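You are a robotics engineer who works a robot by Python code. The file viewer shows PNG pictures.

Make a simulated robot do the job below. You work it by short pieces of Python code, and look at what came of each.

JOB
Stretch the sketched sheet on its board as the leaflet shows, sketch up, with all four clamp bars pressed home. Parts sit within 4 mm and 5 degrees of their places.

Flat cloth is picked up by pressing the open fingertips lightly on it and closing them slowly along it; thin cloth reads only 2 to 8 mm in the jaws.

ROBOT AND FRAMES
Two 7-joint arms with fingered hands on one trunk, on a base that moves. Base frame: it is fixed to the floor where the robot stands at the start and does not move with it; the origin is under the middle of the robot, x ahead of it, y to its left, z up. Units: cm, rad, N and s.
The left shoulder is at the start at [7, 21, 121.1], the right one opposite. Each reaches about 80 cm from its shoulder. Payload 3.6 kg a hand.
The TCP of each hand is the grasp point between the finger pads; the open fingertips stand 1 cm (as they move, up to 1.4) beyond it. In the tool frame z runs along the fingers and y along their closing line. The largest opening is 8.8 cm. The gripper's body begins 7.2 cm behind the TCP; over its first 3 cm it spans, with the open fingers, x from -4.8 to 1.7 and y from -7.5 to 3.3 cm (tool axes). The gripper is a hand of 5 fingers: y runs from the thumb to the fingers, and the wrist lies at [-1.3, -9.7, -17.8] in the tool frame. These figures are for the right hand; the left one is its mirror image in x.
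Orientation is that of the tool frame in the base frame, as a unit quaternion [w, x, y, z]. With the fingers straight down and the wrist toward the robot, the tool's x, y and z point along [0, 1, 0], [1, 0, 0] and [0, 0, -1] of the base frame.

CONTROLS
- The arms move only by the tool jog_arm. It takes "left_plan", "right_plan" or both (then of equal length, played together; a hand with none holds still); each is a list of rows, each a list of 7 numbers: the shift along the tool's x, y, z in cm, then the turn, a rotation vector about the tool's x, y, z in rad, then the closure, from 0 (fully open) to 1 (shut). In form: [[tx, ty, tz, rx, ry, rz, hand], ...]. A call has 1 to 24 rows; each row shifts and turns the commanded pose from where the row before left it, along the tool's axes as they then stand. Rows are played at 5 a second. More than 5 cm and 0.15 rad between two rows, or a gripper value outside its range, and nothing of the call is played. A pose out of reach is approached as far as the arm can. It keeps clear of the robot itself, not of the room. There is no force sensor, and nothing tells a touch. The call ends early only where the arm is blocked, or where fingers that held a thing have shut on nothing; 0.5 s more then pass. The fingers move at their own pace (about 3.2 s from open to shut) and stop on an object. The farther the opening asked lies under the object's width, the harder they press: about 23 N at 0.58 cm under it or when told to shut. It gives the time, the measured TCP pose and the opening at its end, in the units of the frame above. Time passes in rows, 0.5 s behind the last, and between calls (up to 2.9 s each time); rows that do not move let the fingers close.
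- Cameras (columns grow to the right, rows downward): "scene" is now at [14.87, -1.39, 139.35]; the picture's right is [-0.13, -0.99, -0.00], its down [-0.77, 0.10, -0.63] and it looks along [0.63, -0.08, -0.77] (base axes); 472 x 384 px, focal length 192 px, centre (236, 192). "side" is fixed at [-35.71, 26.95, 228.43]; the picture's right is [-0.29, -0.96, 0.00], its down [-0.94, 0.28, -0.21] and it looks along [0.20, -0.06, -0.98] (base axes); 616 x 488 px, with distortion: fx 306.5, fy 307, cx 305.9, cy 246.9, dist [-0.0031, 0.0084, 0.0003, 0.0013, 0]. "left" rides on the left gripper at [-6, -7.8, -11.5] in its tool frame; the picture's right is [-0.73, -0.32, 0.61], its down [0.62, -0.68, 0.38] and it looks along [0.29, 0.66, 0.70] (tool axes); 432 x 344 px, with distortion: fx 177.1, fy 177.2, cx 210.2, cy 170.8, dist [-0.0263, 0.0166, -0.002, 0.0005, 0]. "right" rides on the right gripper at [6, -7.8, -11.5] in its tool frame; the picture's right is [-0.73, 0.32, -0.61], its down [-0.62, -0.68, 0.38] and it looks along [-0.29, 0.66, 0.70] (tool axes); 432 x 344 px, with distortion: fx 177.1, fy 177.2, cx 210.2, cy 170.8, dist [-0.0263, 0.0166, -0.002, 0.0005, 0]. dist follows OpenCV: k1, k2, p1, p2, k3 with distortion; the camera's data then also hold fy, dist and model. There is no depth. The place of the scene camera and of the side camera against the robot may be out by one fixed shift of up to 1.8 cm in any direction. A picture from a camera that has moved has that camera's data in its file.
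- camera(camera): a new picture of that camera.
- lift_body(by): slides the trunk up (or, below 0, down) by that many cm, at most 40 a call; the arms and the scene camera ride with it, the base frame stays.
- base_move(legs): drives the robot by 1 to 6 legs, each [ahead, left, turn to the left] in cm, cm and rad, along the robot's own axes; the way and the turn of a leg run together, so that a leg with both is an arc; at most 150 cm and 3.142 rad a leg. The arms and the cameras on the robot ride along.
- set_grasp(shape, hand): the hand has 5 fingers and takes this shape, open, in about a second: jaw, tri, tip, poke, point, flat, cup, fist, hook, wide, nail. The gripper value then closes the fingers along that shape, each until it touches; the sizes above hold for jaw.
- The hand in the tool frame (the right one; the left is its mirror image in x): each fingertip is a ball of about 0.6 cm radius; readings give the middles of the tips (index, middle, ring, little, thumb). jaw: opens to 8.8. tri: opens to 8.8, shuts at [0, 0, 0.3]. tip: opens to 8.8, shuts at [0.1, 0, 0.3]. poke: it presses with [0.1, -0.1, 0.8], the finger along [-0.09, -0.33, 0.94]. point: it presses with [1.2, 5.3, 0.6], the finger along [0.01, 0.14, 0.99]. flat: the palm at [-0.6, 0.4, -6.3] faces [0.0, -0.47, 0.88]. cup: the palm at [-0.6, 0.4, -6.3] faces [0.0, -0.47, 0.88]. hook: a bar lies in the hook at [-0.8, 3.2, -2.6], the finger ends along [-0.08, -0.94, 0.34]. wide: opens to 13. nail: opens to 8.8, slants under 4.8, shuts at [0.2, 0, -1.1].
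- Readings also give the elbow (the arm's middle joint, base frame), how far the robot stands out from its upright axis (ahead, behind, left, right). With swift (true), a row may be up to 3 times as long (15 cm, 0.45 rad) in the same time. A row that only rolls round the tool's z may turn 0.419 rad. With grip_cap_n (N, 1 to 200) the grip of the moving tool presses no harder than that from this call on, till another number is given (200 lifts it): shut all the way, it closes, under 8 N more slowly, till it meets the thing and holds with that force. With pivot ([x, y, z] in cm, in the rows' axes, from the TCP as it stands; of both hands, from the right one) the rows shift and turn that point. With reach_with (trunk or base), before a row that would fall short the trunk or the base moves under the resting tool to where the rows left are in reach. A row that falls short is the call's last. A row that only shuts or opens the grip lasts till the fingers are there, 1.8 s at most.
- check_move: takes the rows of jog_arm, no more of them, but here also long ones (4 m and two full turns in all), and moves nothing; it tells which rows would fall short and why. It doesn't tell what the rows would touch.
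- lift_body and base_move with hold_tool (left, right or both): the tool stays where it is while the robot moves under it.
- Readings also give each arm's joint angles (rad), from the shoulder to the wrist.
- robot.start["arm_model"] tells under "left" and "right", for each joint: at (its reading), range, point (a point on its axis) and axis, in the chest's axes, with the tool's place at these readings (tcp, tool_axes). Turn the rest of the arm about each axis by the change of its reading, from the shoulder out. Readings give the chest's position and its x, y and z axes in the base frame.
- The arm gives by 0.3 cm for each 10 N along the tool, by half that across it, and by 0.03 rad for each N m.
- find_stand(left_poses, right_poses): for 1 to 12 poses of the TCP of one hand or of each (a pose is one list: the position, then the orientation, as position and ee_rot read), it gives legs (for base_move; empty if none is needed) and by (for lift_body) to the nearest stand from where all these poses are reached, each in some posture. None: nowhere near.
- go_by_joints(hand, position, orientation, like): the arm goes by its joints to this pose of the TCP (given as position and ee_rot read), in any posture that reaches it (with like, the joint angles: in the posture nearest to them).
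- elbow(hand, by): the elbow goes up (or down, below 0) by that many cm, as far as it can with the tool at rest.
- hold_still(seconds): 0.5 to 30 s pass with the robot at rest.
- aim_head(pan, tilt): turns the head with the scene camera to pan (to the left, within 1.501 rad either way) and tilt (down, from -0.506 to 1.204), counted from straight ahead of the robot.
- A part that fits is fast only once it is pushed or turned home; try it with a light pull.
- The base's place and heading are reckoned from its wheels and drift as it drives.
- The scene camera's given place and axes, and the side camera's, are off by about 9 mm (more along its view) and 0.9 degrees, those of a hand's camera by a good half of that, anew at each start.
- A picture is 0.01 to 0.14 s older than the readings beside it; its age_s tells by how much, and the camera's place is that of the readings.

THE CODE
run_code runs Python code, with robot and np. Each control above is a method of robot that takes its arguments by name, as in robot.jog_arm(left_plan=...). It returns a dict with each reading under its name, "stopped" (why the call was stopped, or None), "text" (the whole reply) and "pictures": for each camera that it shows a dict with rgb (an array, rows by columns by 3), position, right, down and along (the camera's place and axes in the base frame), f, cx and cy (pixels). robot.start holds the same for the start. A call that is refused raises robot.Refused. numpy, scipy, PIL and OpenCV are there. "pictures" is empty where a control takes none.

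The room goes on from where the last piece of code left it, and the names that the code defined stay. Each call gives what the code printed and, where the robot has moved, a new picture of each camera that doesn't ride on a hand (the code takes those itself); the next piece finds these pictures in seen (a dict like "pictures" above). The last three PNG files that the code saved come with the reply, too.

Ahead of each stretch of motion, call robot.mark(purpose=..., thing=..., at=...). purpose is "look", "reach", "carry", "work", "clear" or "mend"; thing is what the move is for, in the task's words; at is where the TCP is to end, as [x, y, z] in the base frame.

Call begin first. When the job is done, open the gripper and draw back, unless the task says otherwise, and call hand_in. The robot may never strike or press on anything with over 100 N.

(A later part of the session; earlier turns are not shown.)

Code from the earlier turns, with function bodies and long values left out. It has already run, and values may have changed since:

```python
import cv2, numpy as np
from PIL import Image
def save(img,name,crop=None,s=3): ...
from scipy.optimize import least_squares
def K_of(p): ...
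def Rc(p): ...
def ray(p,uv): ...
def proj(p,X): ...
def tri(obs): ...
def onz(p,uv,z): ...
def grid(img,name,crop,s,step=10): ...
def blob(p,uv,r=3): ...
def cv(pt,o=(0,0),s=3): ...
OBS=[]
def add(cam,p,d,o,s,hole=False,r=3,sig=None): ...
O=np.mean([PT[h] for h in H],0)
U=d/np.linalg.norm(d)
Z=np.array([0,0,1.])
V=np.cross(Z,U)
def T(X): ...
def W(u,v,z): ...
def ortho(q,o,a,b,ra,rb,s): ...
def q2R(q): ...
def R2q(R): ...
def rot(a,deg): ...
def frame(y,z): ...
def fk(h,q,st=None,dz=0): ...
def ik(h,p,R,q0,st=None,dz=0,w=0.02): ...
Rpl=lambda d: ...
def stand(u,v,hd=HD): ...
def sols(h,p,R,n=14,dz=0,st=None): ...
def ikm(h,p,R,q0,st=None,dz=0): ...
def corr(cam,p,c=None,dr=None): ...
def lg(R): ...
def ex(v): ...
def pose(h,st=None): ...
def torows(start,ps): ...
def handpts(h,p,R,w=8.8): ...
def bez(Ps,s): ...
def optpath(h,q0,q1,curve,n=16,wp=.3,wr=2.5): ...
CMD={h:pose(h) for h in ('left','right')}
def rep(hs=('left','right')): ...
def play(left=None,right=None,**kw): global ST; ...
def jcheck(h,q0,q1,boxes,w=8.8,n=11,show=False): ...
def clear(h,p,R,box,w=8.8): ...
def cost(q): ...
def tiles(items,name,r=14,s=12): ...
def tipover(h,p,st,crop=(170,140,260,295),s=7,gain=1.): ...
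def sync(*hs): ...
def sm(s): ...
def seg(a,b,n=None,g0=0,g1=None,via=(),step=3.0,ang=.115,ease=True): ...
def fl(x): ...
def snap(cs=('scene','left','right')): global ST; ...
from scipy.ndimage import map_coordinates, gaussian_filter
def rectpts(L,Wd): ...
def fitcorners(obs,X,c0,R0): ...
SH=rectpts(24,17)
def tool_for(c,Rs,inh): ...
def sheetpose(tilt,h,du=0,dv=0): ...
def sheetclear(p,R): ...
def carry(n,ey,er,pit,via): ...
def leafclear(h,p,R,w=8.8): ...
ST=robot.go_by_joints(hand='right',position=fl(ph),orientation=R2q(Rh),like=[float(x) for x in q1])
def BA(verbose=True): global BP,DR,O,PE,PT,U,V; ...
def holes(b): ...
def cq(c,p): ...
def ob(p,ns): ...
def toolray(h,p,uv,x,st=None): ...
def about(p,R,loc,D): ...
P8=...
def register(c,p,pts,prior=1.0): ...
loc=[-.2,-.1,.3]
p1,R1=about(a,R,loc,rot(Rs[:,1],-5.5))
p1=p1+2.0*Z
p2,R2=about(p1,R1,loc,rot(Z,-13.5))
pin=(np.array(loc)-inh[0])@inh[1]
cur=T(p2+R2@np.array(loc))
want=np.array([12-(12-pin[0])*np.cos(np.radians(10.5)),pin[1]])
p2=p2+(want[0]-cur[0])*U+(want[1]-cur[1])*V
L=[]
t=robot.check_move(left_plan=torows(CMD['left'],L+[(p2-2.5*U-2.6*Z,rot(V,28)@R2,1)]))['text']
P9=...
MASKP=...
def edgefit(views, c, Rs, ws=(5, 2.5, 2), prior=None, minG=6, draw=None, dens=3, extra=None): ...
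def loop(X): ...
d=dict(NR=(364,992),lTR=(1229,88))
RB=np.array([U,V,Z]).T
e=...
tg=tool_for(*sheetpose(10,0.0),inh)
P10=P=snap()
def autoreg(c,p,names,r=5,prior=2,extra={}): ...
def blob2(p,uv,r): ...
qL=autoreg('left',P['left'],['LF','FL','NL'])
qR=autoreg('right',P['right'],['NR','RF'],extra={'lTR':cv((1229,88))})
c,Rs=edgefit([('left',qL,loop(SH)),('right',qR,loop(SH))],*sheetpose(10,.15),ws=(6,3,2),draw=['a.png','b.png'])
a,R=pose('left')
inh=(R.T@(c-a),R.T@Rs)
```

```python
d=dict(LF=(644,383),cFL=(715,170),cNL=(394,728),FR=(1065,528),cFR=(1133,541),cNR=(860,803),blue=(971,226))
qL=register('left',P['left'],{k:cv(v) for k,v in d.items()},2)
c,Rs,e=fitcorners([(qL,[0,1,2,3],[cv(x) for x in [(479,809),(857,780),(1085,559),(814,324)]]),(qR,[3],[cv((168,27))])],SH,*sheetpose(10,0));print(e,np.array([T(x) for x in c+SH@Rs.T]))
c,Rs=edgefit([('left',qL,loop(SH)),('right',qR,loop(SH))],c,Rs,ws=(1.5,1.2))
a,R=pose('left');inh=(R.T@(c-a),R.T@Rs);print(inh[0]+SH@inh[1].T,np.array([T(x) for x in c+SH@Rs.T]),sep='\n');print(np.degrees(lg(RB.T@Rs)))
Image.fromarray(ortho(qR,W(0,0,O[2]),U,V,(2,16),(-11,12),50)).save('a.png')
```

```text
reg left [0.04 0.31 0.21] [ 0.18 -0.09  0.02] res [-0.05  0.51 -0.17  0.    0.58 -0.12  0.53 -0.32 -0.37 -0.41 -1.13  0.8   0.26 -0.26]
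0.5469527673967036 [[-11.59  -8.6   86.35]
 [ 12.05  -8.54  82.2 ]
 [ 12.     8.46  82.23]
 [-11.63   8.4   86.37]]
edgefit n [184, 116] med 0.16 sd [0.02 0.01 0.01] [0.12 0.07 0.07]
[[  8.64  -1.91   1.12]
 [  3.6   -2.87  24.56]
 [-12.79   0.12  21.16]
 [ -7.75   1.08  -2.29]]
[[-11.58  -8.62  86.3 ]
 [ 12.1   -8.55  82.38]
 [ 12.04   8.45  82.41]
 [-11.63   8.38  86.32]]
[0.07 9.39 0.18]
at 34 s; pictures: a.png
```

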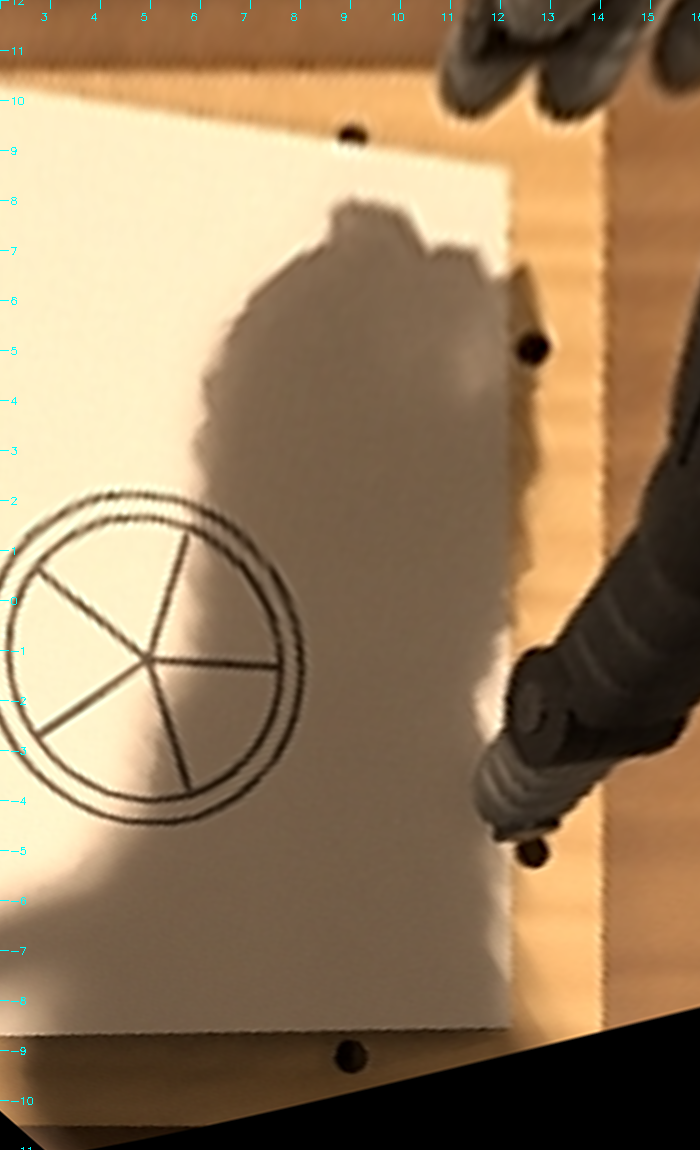

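```python
sync('right')
tg=(W(10.7,0,83.4),frame(V,-Z))
robot.mark(purpose='work',thing='sketched sheet (hold its right edge down)',at=fl(tg[0]))
ps=seg(CMD['right'],(tg[0]+.7*Z,tg[1]),4,0,via=[tg[0]+2*Z],ease=False);ps+=seg(ps[-1][:2],tg,3,0,ease=False)
play(right=ps)
P11=P=snap();rep();print(ST['right_fingertips'])
grid(P['left']['rgb'],'a.png',(260,160,400,300),8);save(P['right']['rgb'],'b.png')
```

```text
t 35.3 stopped None chest [4.17, -20.15, 121.01]
right [10.54 -0.23 83.48] err [-0.16 -0.23  0.08] [0.   0.   0.32] w 8.77 [0.475, 1.187, -0.915, 1.916, 0.593, -0.853, 0.897]
t 35.3 stopped None chest [4.17, -20.15, 121.01]
left [-11.17   0.15  85.83] err [-0.15 -0.1  -0.02] [-0.12 -0.01 -0.08] w 0.0 [1.442, 0.236, -2.121, 1.365, 2.309, -0.45, 1.855]
right [10.54 -0.23 83.48] err [-0.16 -0.23  0.08] [0.   0.   0.32] w 8.77 [0.475, 1.187, -0.915, 1.916, 0.593, -0.853, 0.897]
[[0.5, 4.9, 0.21], [-0.95, 4.99, 0.31], [-2.29, 5.02, -0.03], [-3.6, 4.77, -1.6], [-0.01, -5.02, 0.15]]
at 35 s; pictures: scene, side, a.png, b.png
```

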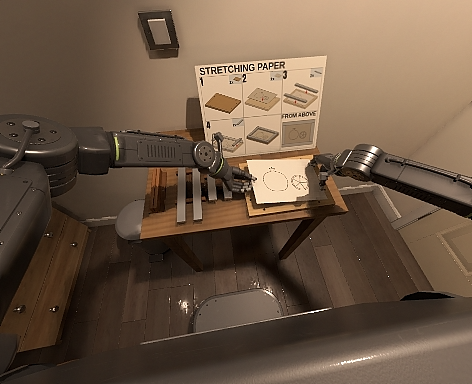

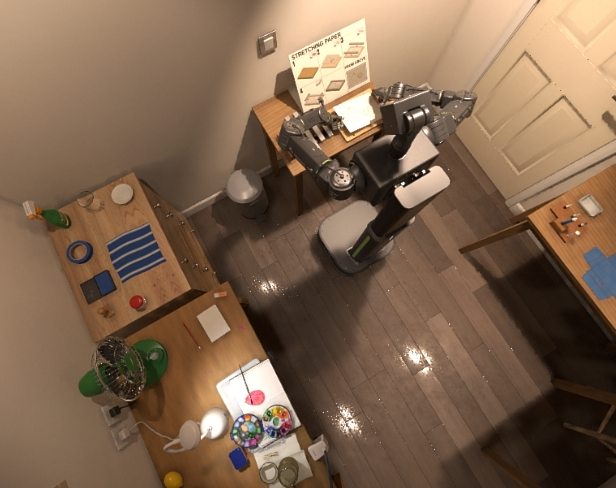

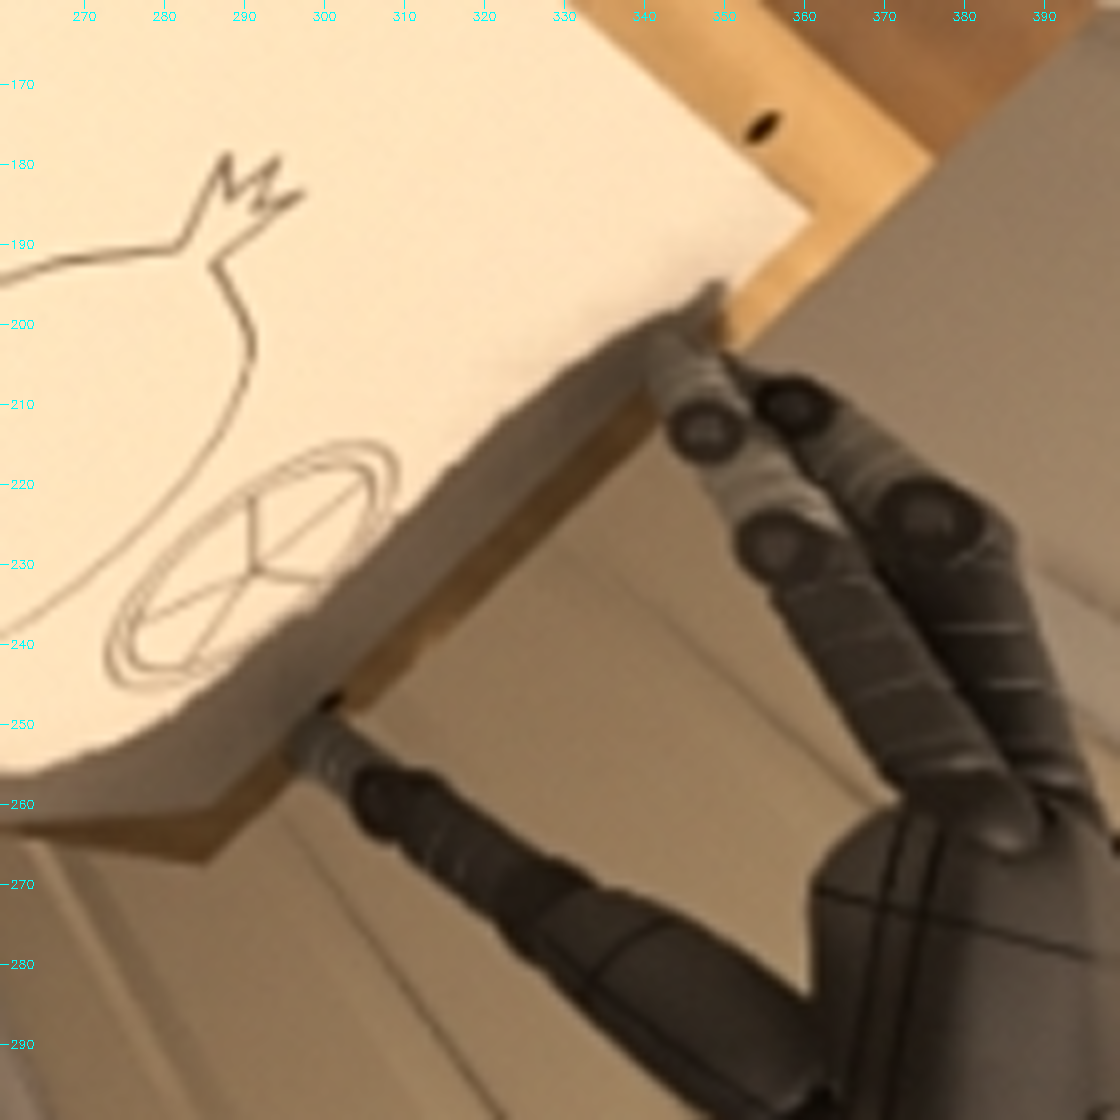

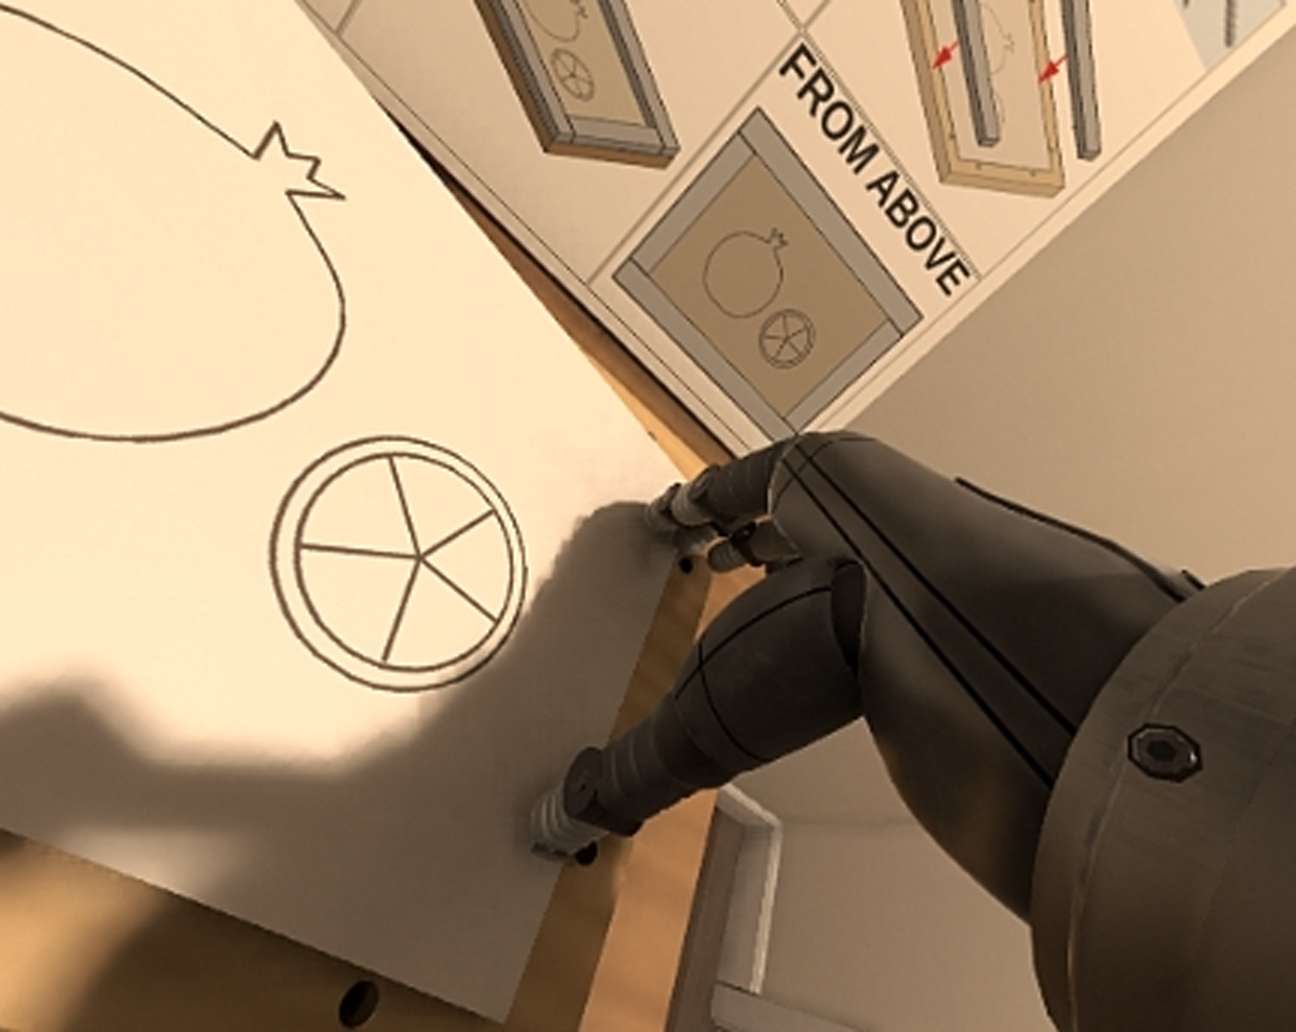

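```python
def onu(q,uv,u):
    o,v=ray(q,uv);return T(o+v*(u-(o-O)@U)/(v@U))
q=dict(qL);q['rgb']=P11['left']['rgb']
print(onu(q,cv((662,326),(260,160),8),10.1),onu(q,cv((297,722),(260,160),8),10.6),onu(q,cv((815,212),(260,160),8),12.05),onu(q,cv((209,806),(260,160),8),12.1))
qR=autoreg('right',P['right'],['NR','RF'],prior=1)
print('TCP by vision',T(pose('right')[0]+qR['position']-corr('right',P['right'])['position']))
for nm,(a_,b_) in dict(DIP=((705,432),(701,487)),thIP=((388,800),(581,783))).items():
    X,e=tri([(q,cv(a_,(260,160),8)),(qR,cv(b_))]);print(nm,T(X),e)
g=lambda im:(255*(im/255.)**.55).astype(np.uint8)
grid(g(P11['right']['rgb']),'a.png',(165,145,265,300),7)
print(np.abs(P11['left']['rgb'][100:280,150:280].astype(int)-P10['left']['rgb'][100:280,150:280]).mean())
```

```text
[10.1   5.38 82.77] [10.6  -5.12 82.96] [12.05  8.51 82.27] [12.1  -8.58 82.2 ]
reg right [-0.04 -0.02  0.21] [ 0.09 -0.15 -0.05] res [ 0.2  -0.11 -0.51  0.2 ]
TCP by vision [10.56 -0.09 83.31]
DIP [ 9.93  4.66 85.13] [0.58, 0.58]
thIP [10.18 -4.52 85.23] [0.06, 0.06]
4.1454415954415955
at 35 s; pictures: a.png
```

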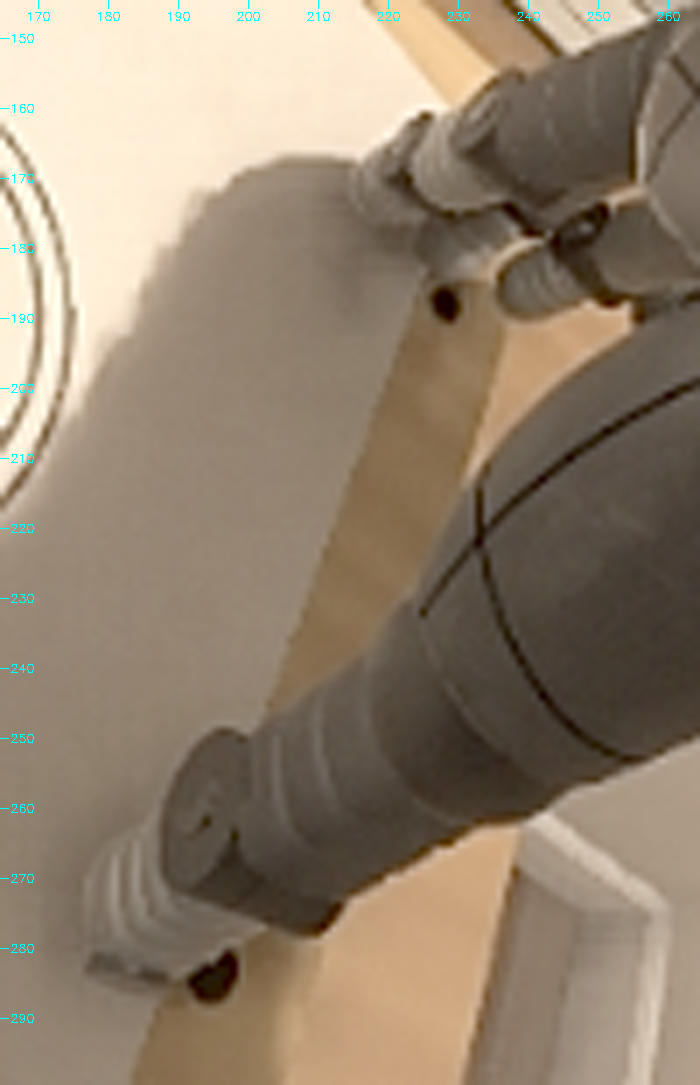

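```python
a,R=CMD['right'];tg=(a-.42*Z,rot(U,1.3)@R)
play(right=seg(CMD['right'],tg,3,0,ease=False))
P12=P=snap();rep();print(ST['right_fingertips'],ST['left_fingertips'])
def vis(h,p): 
    a,R=pose(h,p['st']);q0=corr(h,p);q1=cq(h,p);D=Rc(q1)@Rc(q0).T;return q1['position']+D@(a-q0['position']),D@R
for p in (P11,P12):
    qR=autoreg('right',p['right'],['NR','RF'],prior=1);print(T(vis('right',p['right'])[0]),T(fk('right',p['right']['st']['right_joint angles'])[0]))
def side(ims,name,crop,s):
    Image.fromarray(np.hstack([cv2.resize(np.ascontiguousarray(i[crop[1]:crop[3],crop[0]:crop[2]]),None,fx=s,fy=s,interpolation=cv2.INTER_CUBIC) for i in ims])).save(name)
side([g(P11['left']['rgb']),g(P12['left']['rgb'])],'a.png',(275,175,375,280),7)
side([g(P11['right']['rgb']),g(P12['right']['rgb'])],'b.png',(110,140,260,344),5)
```

```text
t 36.3 stopped None chest [4.14, -20.14, 121.02]
right [10.66 -0.1  83.11] err [-0.04 -0.1   0.13] [-0.03  0.15  0.39] w 8.78 [0.452, 1.187, -0.911, 1.911, 0.552, -0.826, 0.922]
t 36.3 stopped None chest [4.14, -20.14, 121.02]
left [-11.16   0.13  85.84] err [-0.14 -0.11 -0.01] [-0.12 -0.01 -0.08] w 0.0 [1.442, 0.236, -2.121, 1.365, 2.311, -0.45, 1.855]
right [10.66 -0.1  83.11] err [-0.04 -0.1   0.13] [-0.03  0.15  0.39] w 8.78 [0.452, 1.187, -0.911, 1.911, 0.552, -0.826, 0.922]
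[[0.5, 4.9, 0.21], [-0.95, 4.99, 0.31], [-2.29, 5.02, -0.03], [-3.6, 4.77, -1.6], [-0.01, -5.02, 0.15]] [[-0.46, 0.22, 0.45], [1.0, 0.09, 0.3], [2.29, -0.06, -0.04], [3.58, 0.11, -1.18], [0.02, -0.47, 0.25]]
reg right [-0.04 -0.02  0.21] [ 0.09 -0.15 -0.05] res [ 0.2  -0.11 -0.51  0.2 ]
[10.52 -0.09 83.29] [10.45 -0.35 83.72]
reg right [ 0.04 -0.03  0.23] [ 0.16 -0.12 -0.15] res [ 0.3  -0.05 -0.56  0.05]
[10.69  0.12 82.98] [10.63 -0.34 83.24]
at 36 s; pictures: scene, side, a.png, b.png
```

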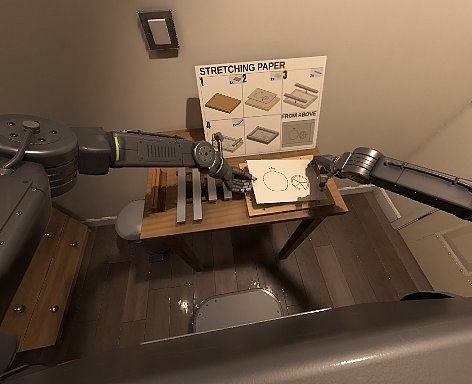

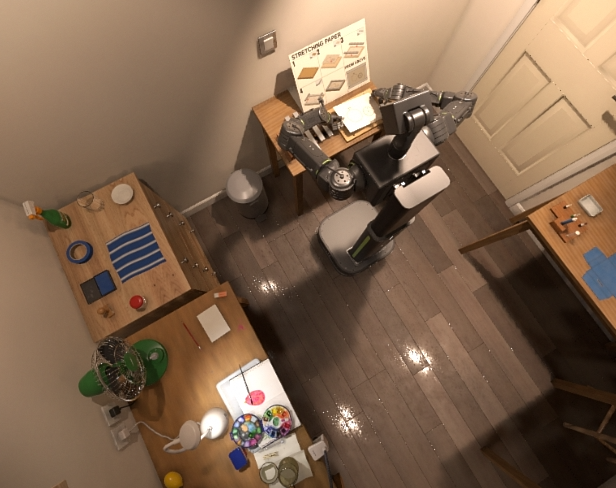

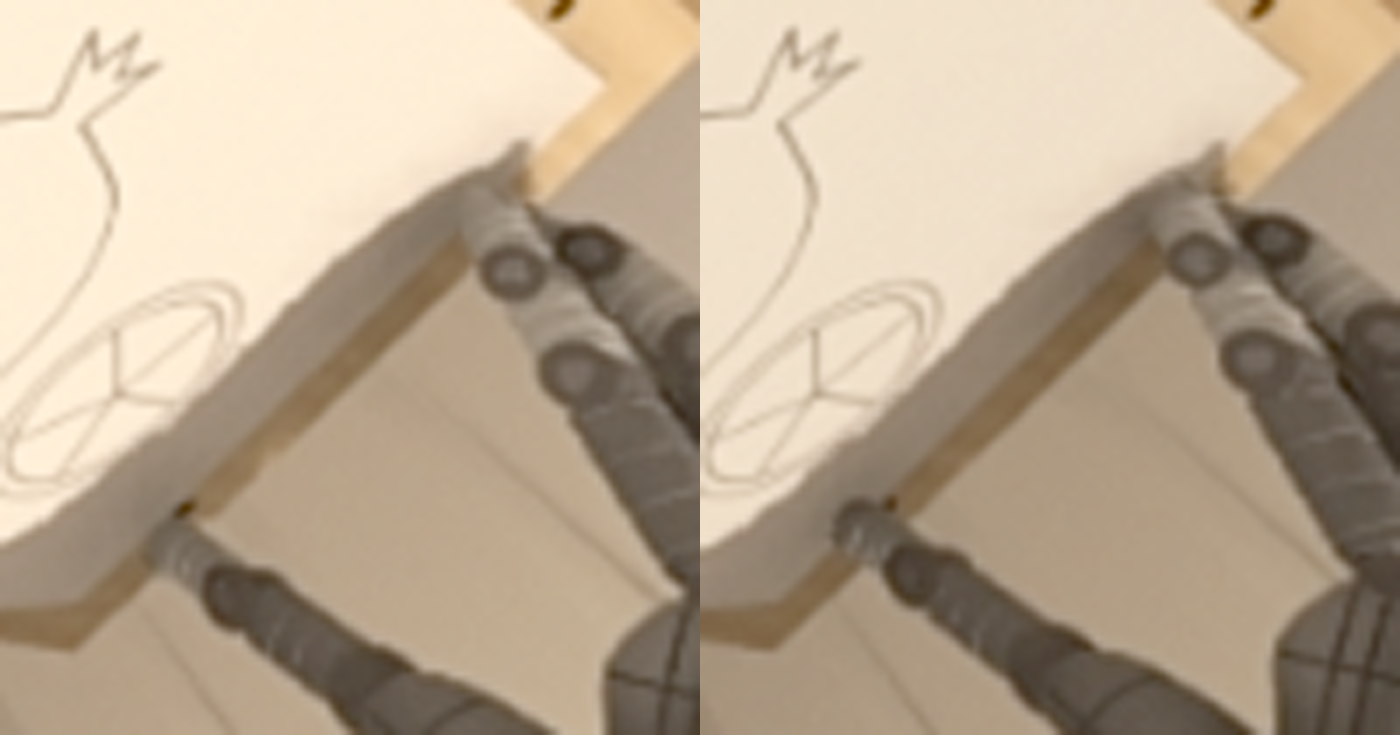

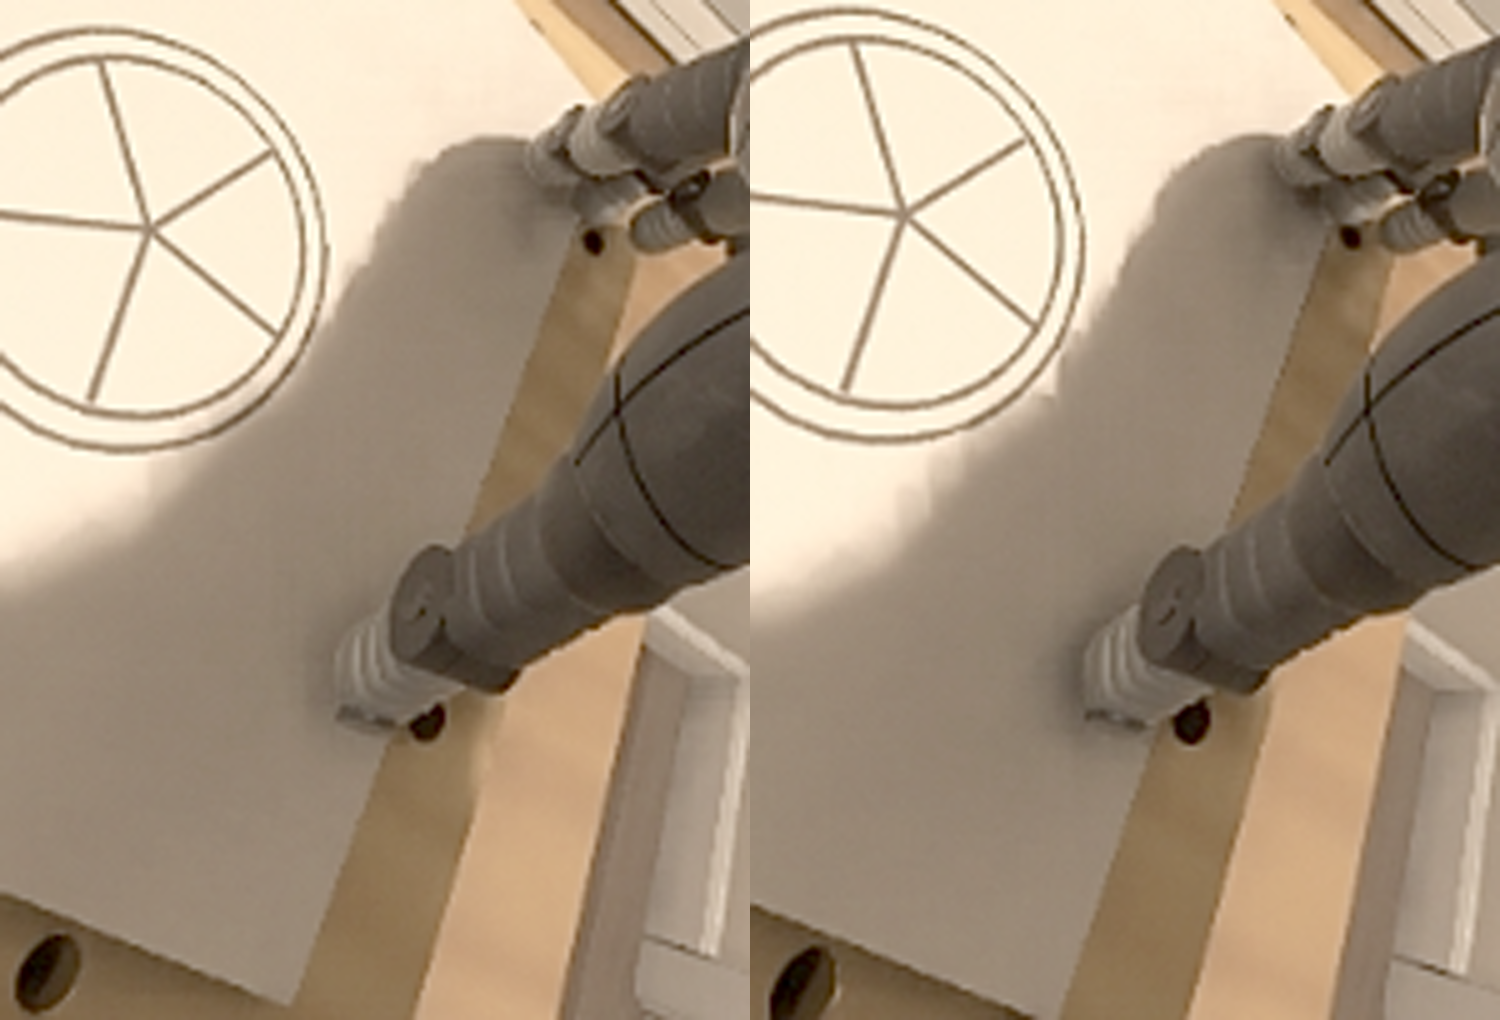

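```python
sync('left');a,R=CMD['left'];print(RB.T@R)
loc=np.array([-.5,1.25,.35]);tip0=a+R@loc;print(T(tip0))
Rend=rot(Z,-9)@rot(V,38)@frame(-Z,U);tip1=W(-11.15,T(tip0)[1],O[2]+1.05)
ar,Rr=CMD['right']
L=[(a,R,1.)];RR=[(ar-.2*Z,Rr,0)];n=9
for i in range(1,n+1):
    s1=min(1,i/7);s2=sm(max(0,(i-2)/(n-2)));Ri=ex(lg(Rend@R.T)*sm(s1))@R
    L.append((tip0+(tip1-tip0)*s2+.25*Z*np.sin(np.pi*min(1,i/5))-Ri@loc,Ri,.85));RR.append((ar-(.2+.2*i/n)*Z,Rr,0))
def fingerclear(p,R):
    o=[]
    for x in (-.5,1,2.3):
        for y,z,r in ((1.25,.35,.5),(2.05,-.55,.6),(3.2,-2.45,.7),(2.6,-6.3,1)):
            X=T(p+R@[x,y,z]);o.append(X[2]-r-(O[2] if X[0]>-14.6 else 82.9 if X[0]<-17.3 else 81))
    return round(min(o),2)
print([fingerclear(p,R_) for p,R_,_ in L])
t=robot.check_move(left_plan=torows(CMD['left'],L),right_plan=torows(CMD['right'],RR))['text'];print(t[:100])
if t.startswith('every') and min(fingerclear(p,R_) for p,R_,_ in L[2:])>.1:
    robot.mark(purpose='carry',thing='sketched sheet',at=fl(L[-1][0]))
    play(left=L,right=RR)
    P13=P=snap();print(ST['right_fingertips'],ST['left_fingertips']);print(T(fk('right',ST['right_joint angles'])[0]));save(P['right']['rgb'],'a.png');save(P['left']['rgb'],'b.png')
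```

```text
[[-0.23 -0.2   0.95]
 [-0.96  0.18 -0.2 ]
 [-0.13 -0.96 -0.23]]
[-10.96   0.77  84.62]
[np.float64(0.3), np.float64(0.6), np.float64(0.92), np.float64(1.05), np.float64(1.13), np.float64(0.98), np.float64(0.85), np.float64(0.71), np.float64(0.51), np.float64(0.37)]
every row is in reach
left fingertips at the last pose, as now bent (base frame): [[54.4, -18.2, 83.
t 38.8 stopped None chest [3.92, -20.19, 120.95]
left [-10.75  -0.01  84.62] err [-0.01 -0.2   0.17] [-0.05 -0.06  0.11] w 1.43 [1.524, 0.044, -2.124, 1.297, 1.855, -0.796, 2.545]
right [10.61 -0.28 82.91] err [-0.09 -0.28  0.33] [ 0.03 -0.33  0.39] w 8.05 [0.447, 1.182, -0.911, 1.909, 0.536, -0.824, 0.929]
[[0.5, 4.9, 0.21], [-0.89, 5.12, 0.45], [-2.29, 5.02, -0.03], [-3.6, 4.77, -1.6], [-0.01, -5.02, 0.15]] [[-0.48, 1.3, 0.3], [0.91, 1.34, 0.24], [2.28, 1.29, 0.2], [3.51, 1.52, -0.96], [0.03, -1.35, 0.21]]
[10.57 -0.48 83.04]
at 39 s; pictures: scene, side, a.png, b.png
```

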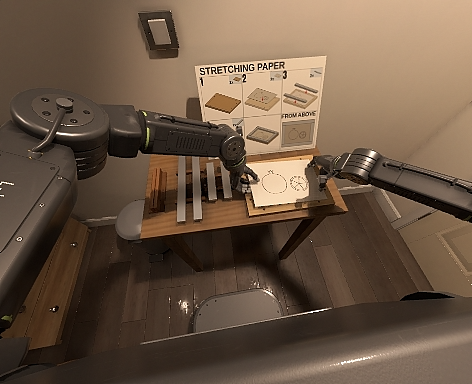

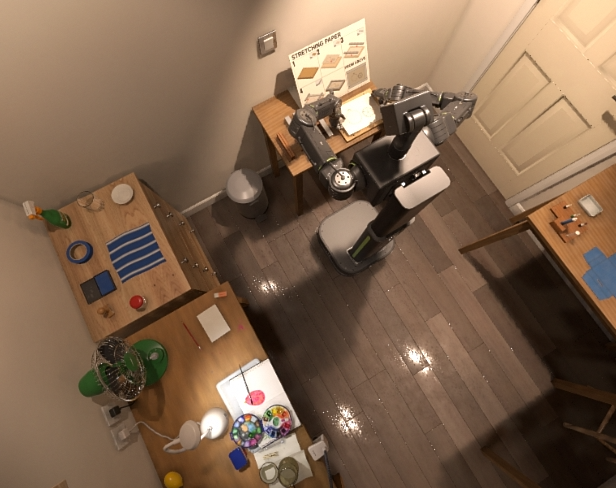

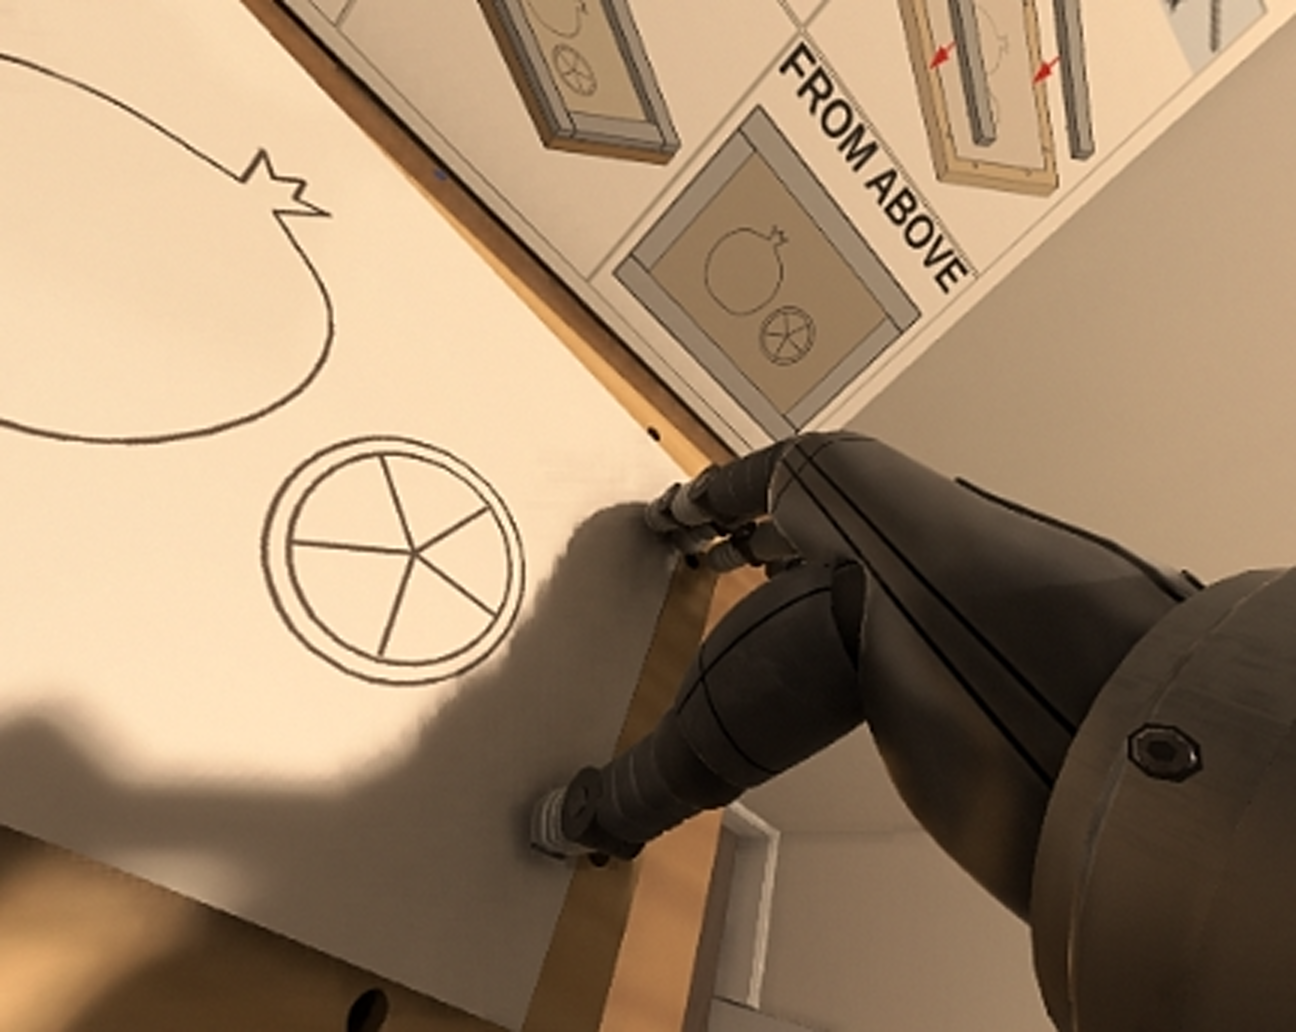

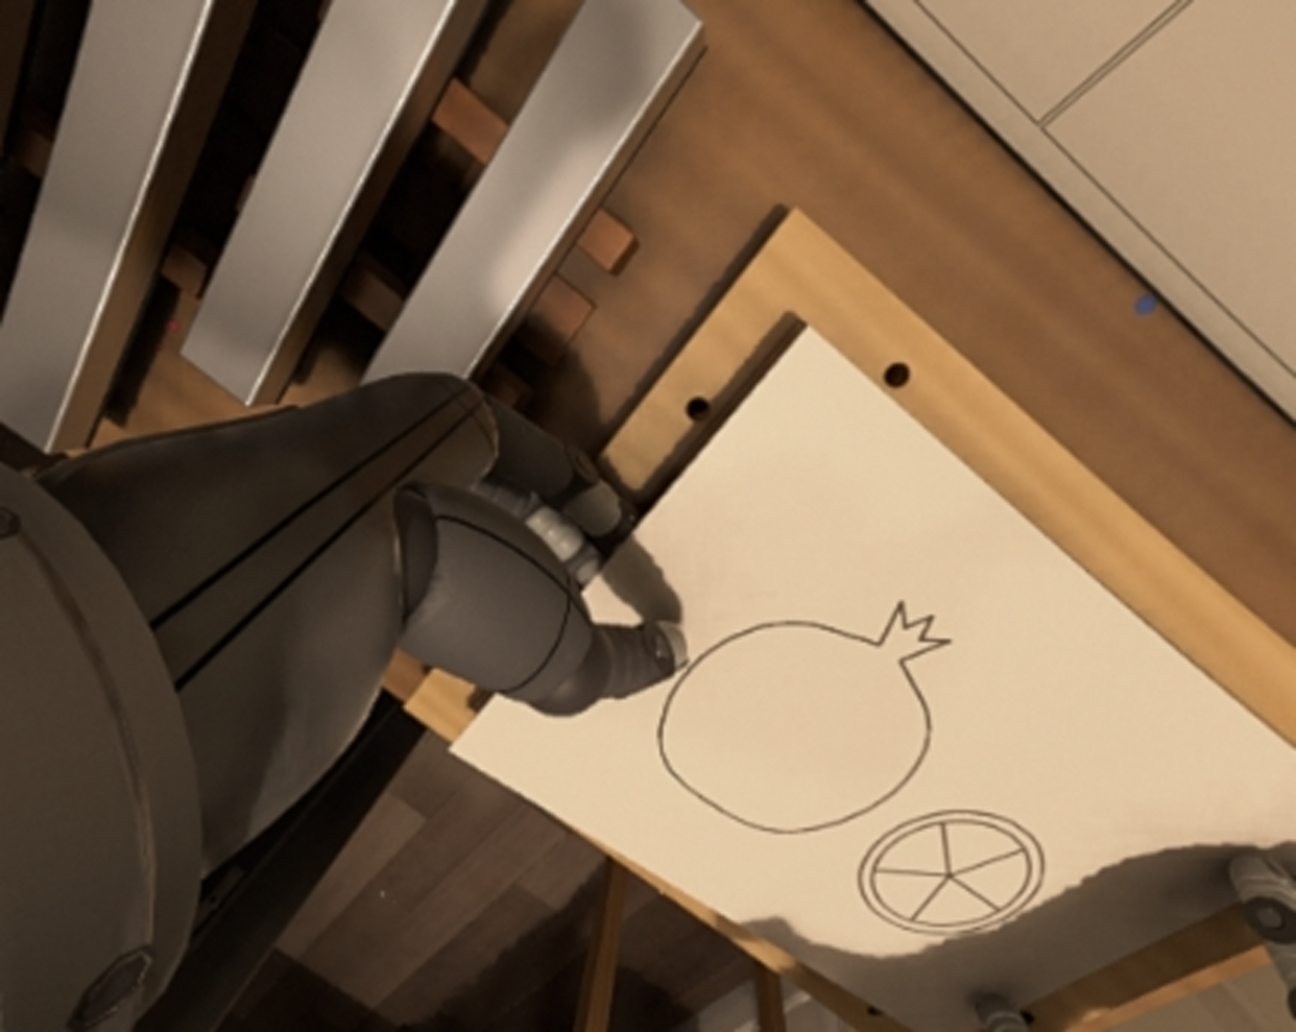

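```python
sync('left');a,R=CMD['left'];tip0=a+R@loc;print(T(tip0))
L=[]
for du,dz,pt in [(-.2,-.25,2),(-.55,-.45,5),(-.95,-.5,8),(-1.4,-.5,10),(-1.9,-.4,11),(-2.5,0,12),(-3.1,.9,12),(-3.6,2.2,12),(-3.9,3.5,12)]:
    Ri=rot(V,pt)@R;L.append((tip0+du*U+dz*Z-Ri@loc,Ri,.85))
print([fingerclear(p,R_) for p,R_,_ in L])
t=robot.check_move(left_plan=torows(CMD['left'],L))['text'];print(t[:100])
if t.startswith('every'):
    robot.mark(purpose='clear',thing='sketched sheet',at=fl(L[-1][0]))
    play(left=L)
    P14=P=snap();save(P['right']['rgb'],'a.png');save(P['left']['rgb'],'b.png')
```

```text
[-11.16   0.56  83.42]
[np.float64(0.34), np.float64(0.2), np.float64(0.21), np.float64(0.22), np.float64(0.32), np.float64(0.72), np.float64(1.6), np.float64(2.9), np.float64(4.2)]
every row is in reach
left fingertips at the last pose, as now bent (base frame): [[53.3, -13.7, 86.
t 43.4 stopped None chest [3.95, -20.15, 120.91]
left [-14.35   0.18  87.83] err [ 0.07  0.19 -0.18] [ 0.23  0.04 -0.04] w 1.41 [1.592, 0.079, -2.044, 1.374, 1.751, -1.08, 2.653]
at 43 s; pictures: scene, side, a.png, b.png
```

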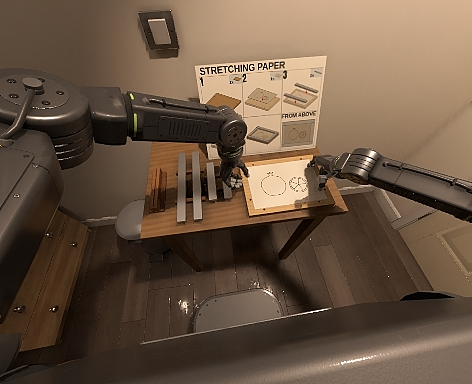

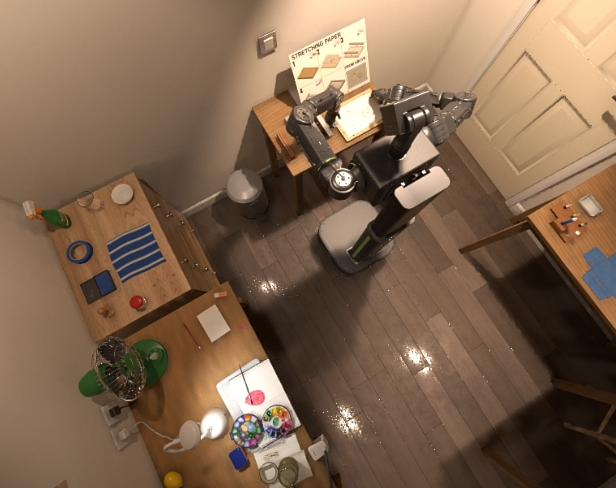

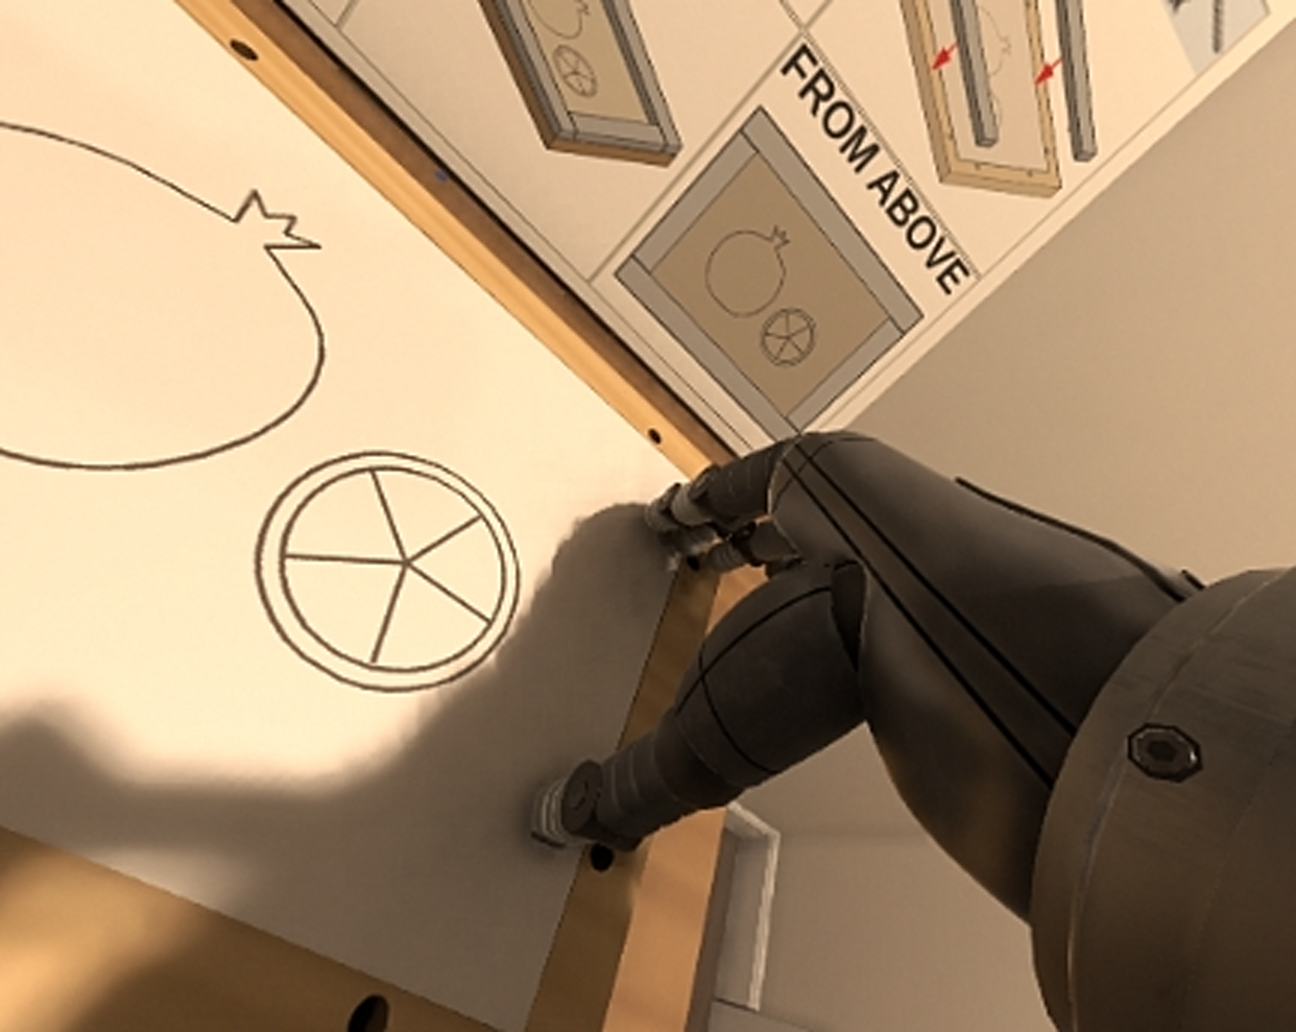

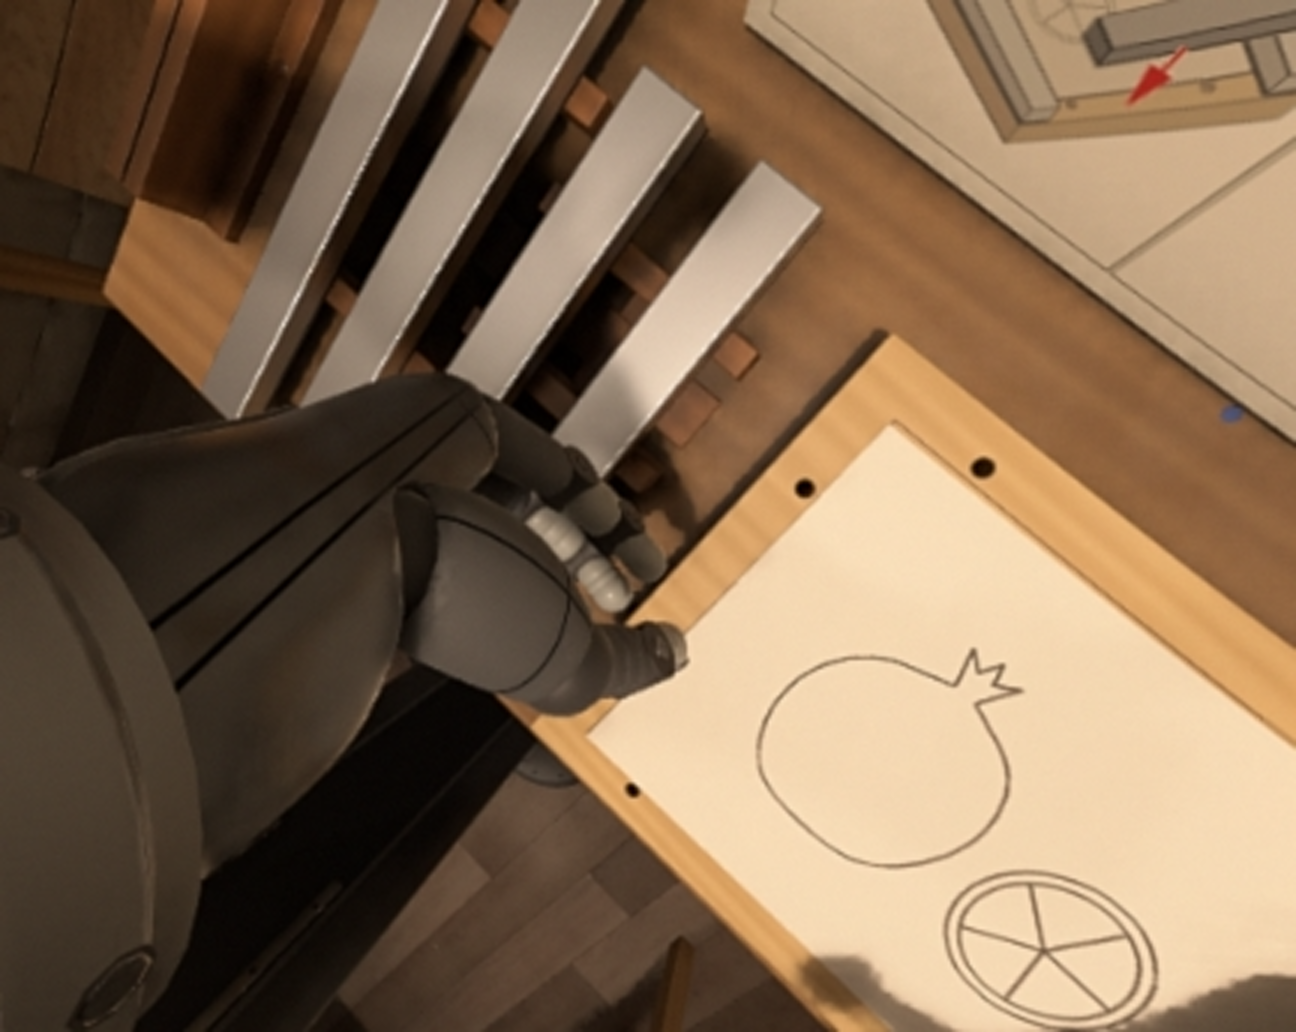

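```python
a,R=CMD['right']
robot.mark(purpose='clear',thing='sketched sheet',at=fl(a+5*Z))
play(right=[(a+z*Z,R,0) for z in (1.2,3,5)])
P15=P=snap()
qL=autoreg('left',P['left'],['LF','FL','NL'],extra={'cFL':cv((892,333)),'blue':cv((1232,413))});qR=autoreg('right',P['right'],['NR','RF','FR','FL'])
c,Rs=edgefit([('left',qL,loop(SH)),('right',qR,loop(SH))],*sheetpose(0,.12),ws=(2.5,2,1.5),prior=[1,1,.05,1e-4,1e-4,.1])
print(np.array([T(x) for x in c+SH@Rs.T]),np.degrees(lg(RB.T@Rs)))
Image.fromarray(ortho(qR,W(0,0,O[2]),U,V,(-16,16),(-12,12),40)).save('a.png')
Image.fromarray(ortho(qL,W(0,0,O[2]),U,V,(-16,16),(-12,12),40)).save('b.png')
```

```text
t 44.4 stopped None chest [4.19, -20.22, 120.9]
right [10.66 -0.08 87.56] err [-0.04 -0.08 -0.02] [-0.01 -0.01  0.32] w 8.8 [0.506, 1.253, -0.871, 2.005, 0.653, -0.906, 0.894]
reg left [-0.08  0.17  0.  ] [-0.26  0.19  0.04] res [-0.1   0.09  0.08 -0.18  0.19 -0.02 -0.27 -0.1   0.11  0.29]
reg right [-0.12  0.08  0.11] [-0.14 -0.1   0.  ] res [-0.02 -0.09  0.03  0.17 -0.01  0.02 -0.06  0.03]
edgefit n [116, 140] med 0.18 sd [0.01 0.01 0.02] [0.01 0.01 0.08]
[[-12.01  -8.66  82.33]
 [ 11.99  -8.59  82.33]
 [ 11.94   8.41  82.33]
 [-12.06   8.34  82.33]] [-0.    0.    0.16]
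at 44 s; pictures: scene, side, a.png, b.png
```

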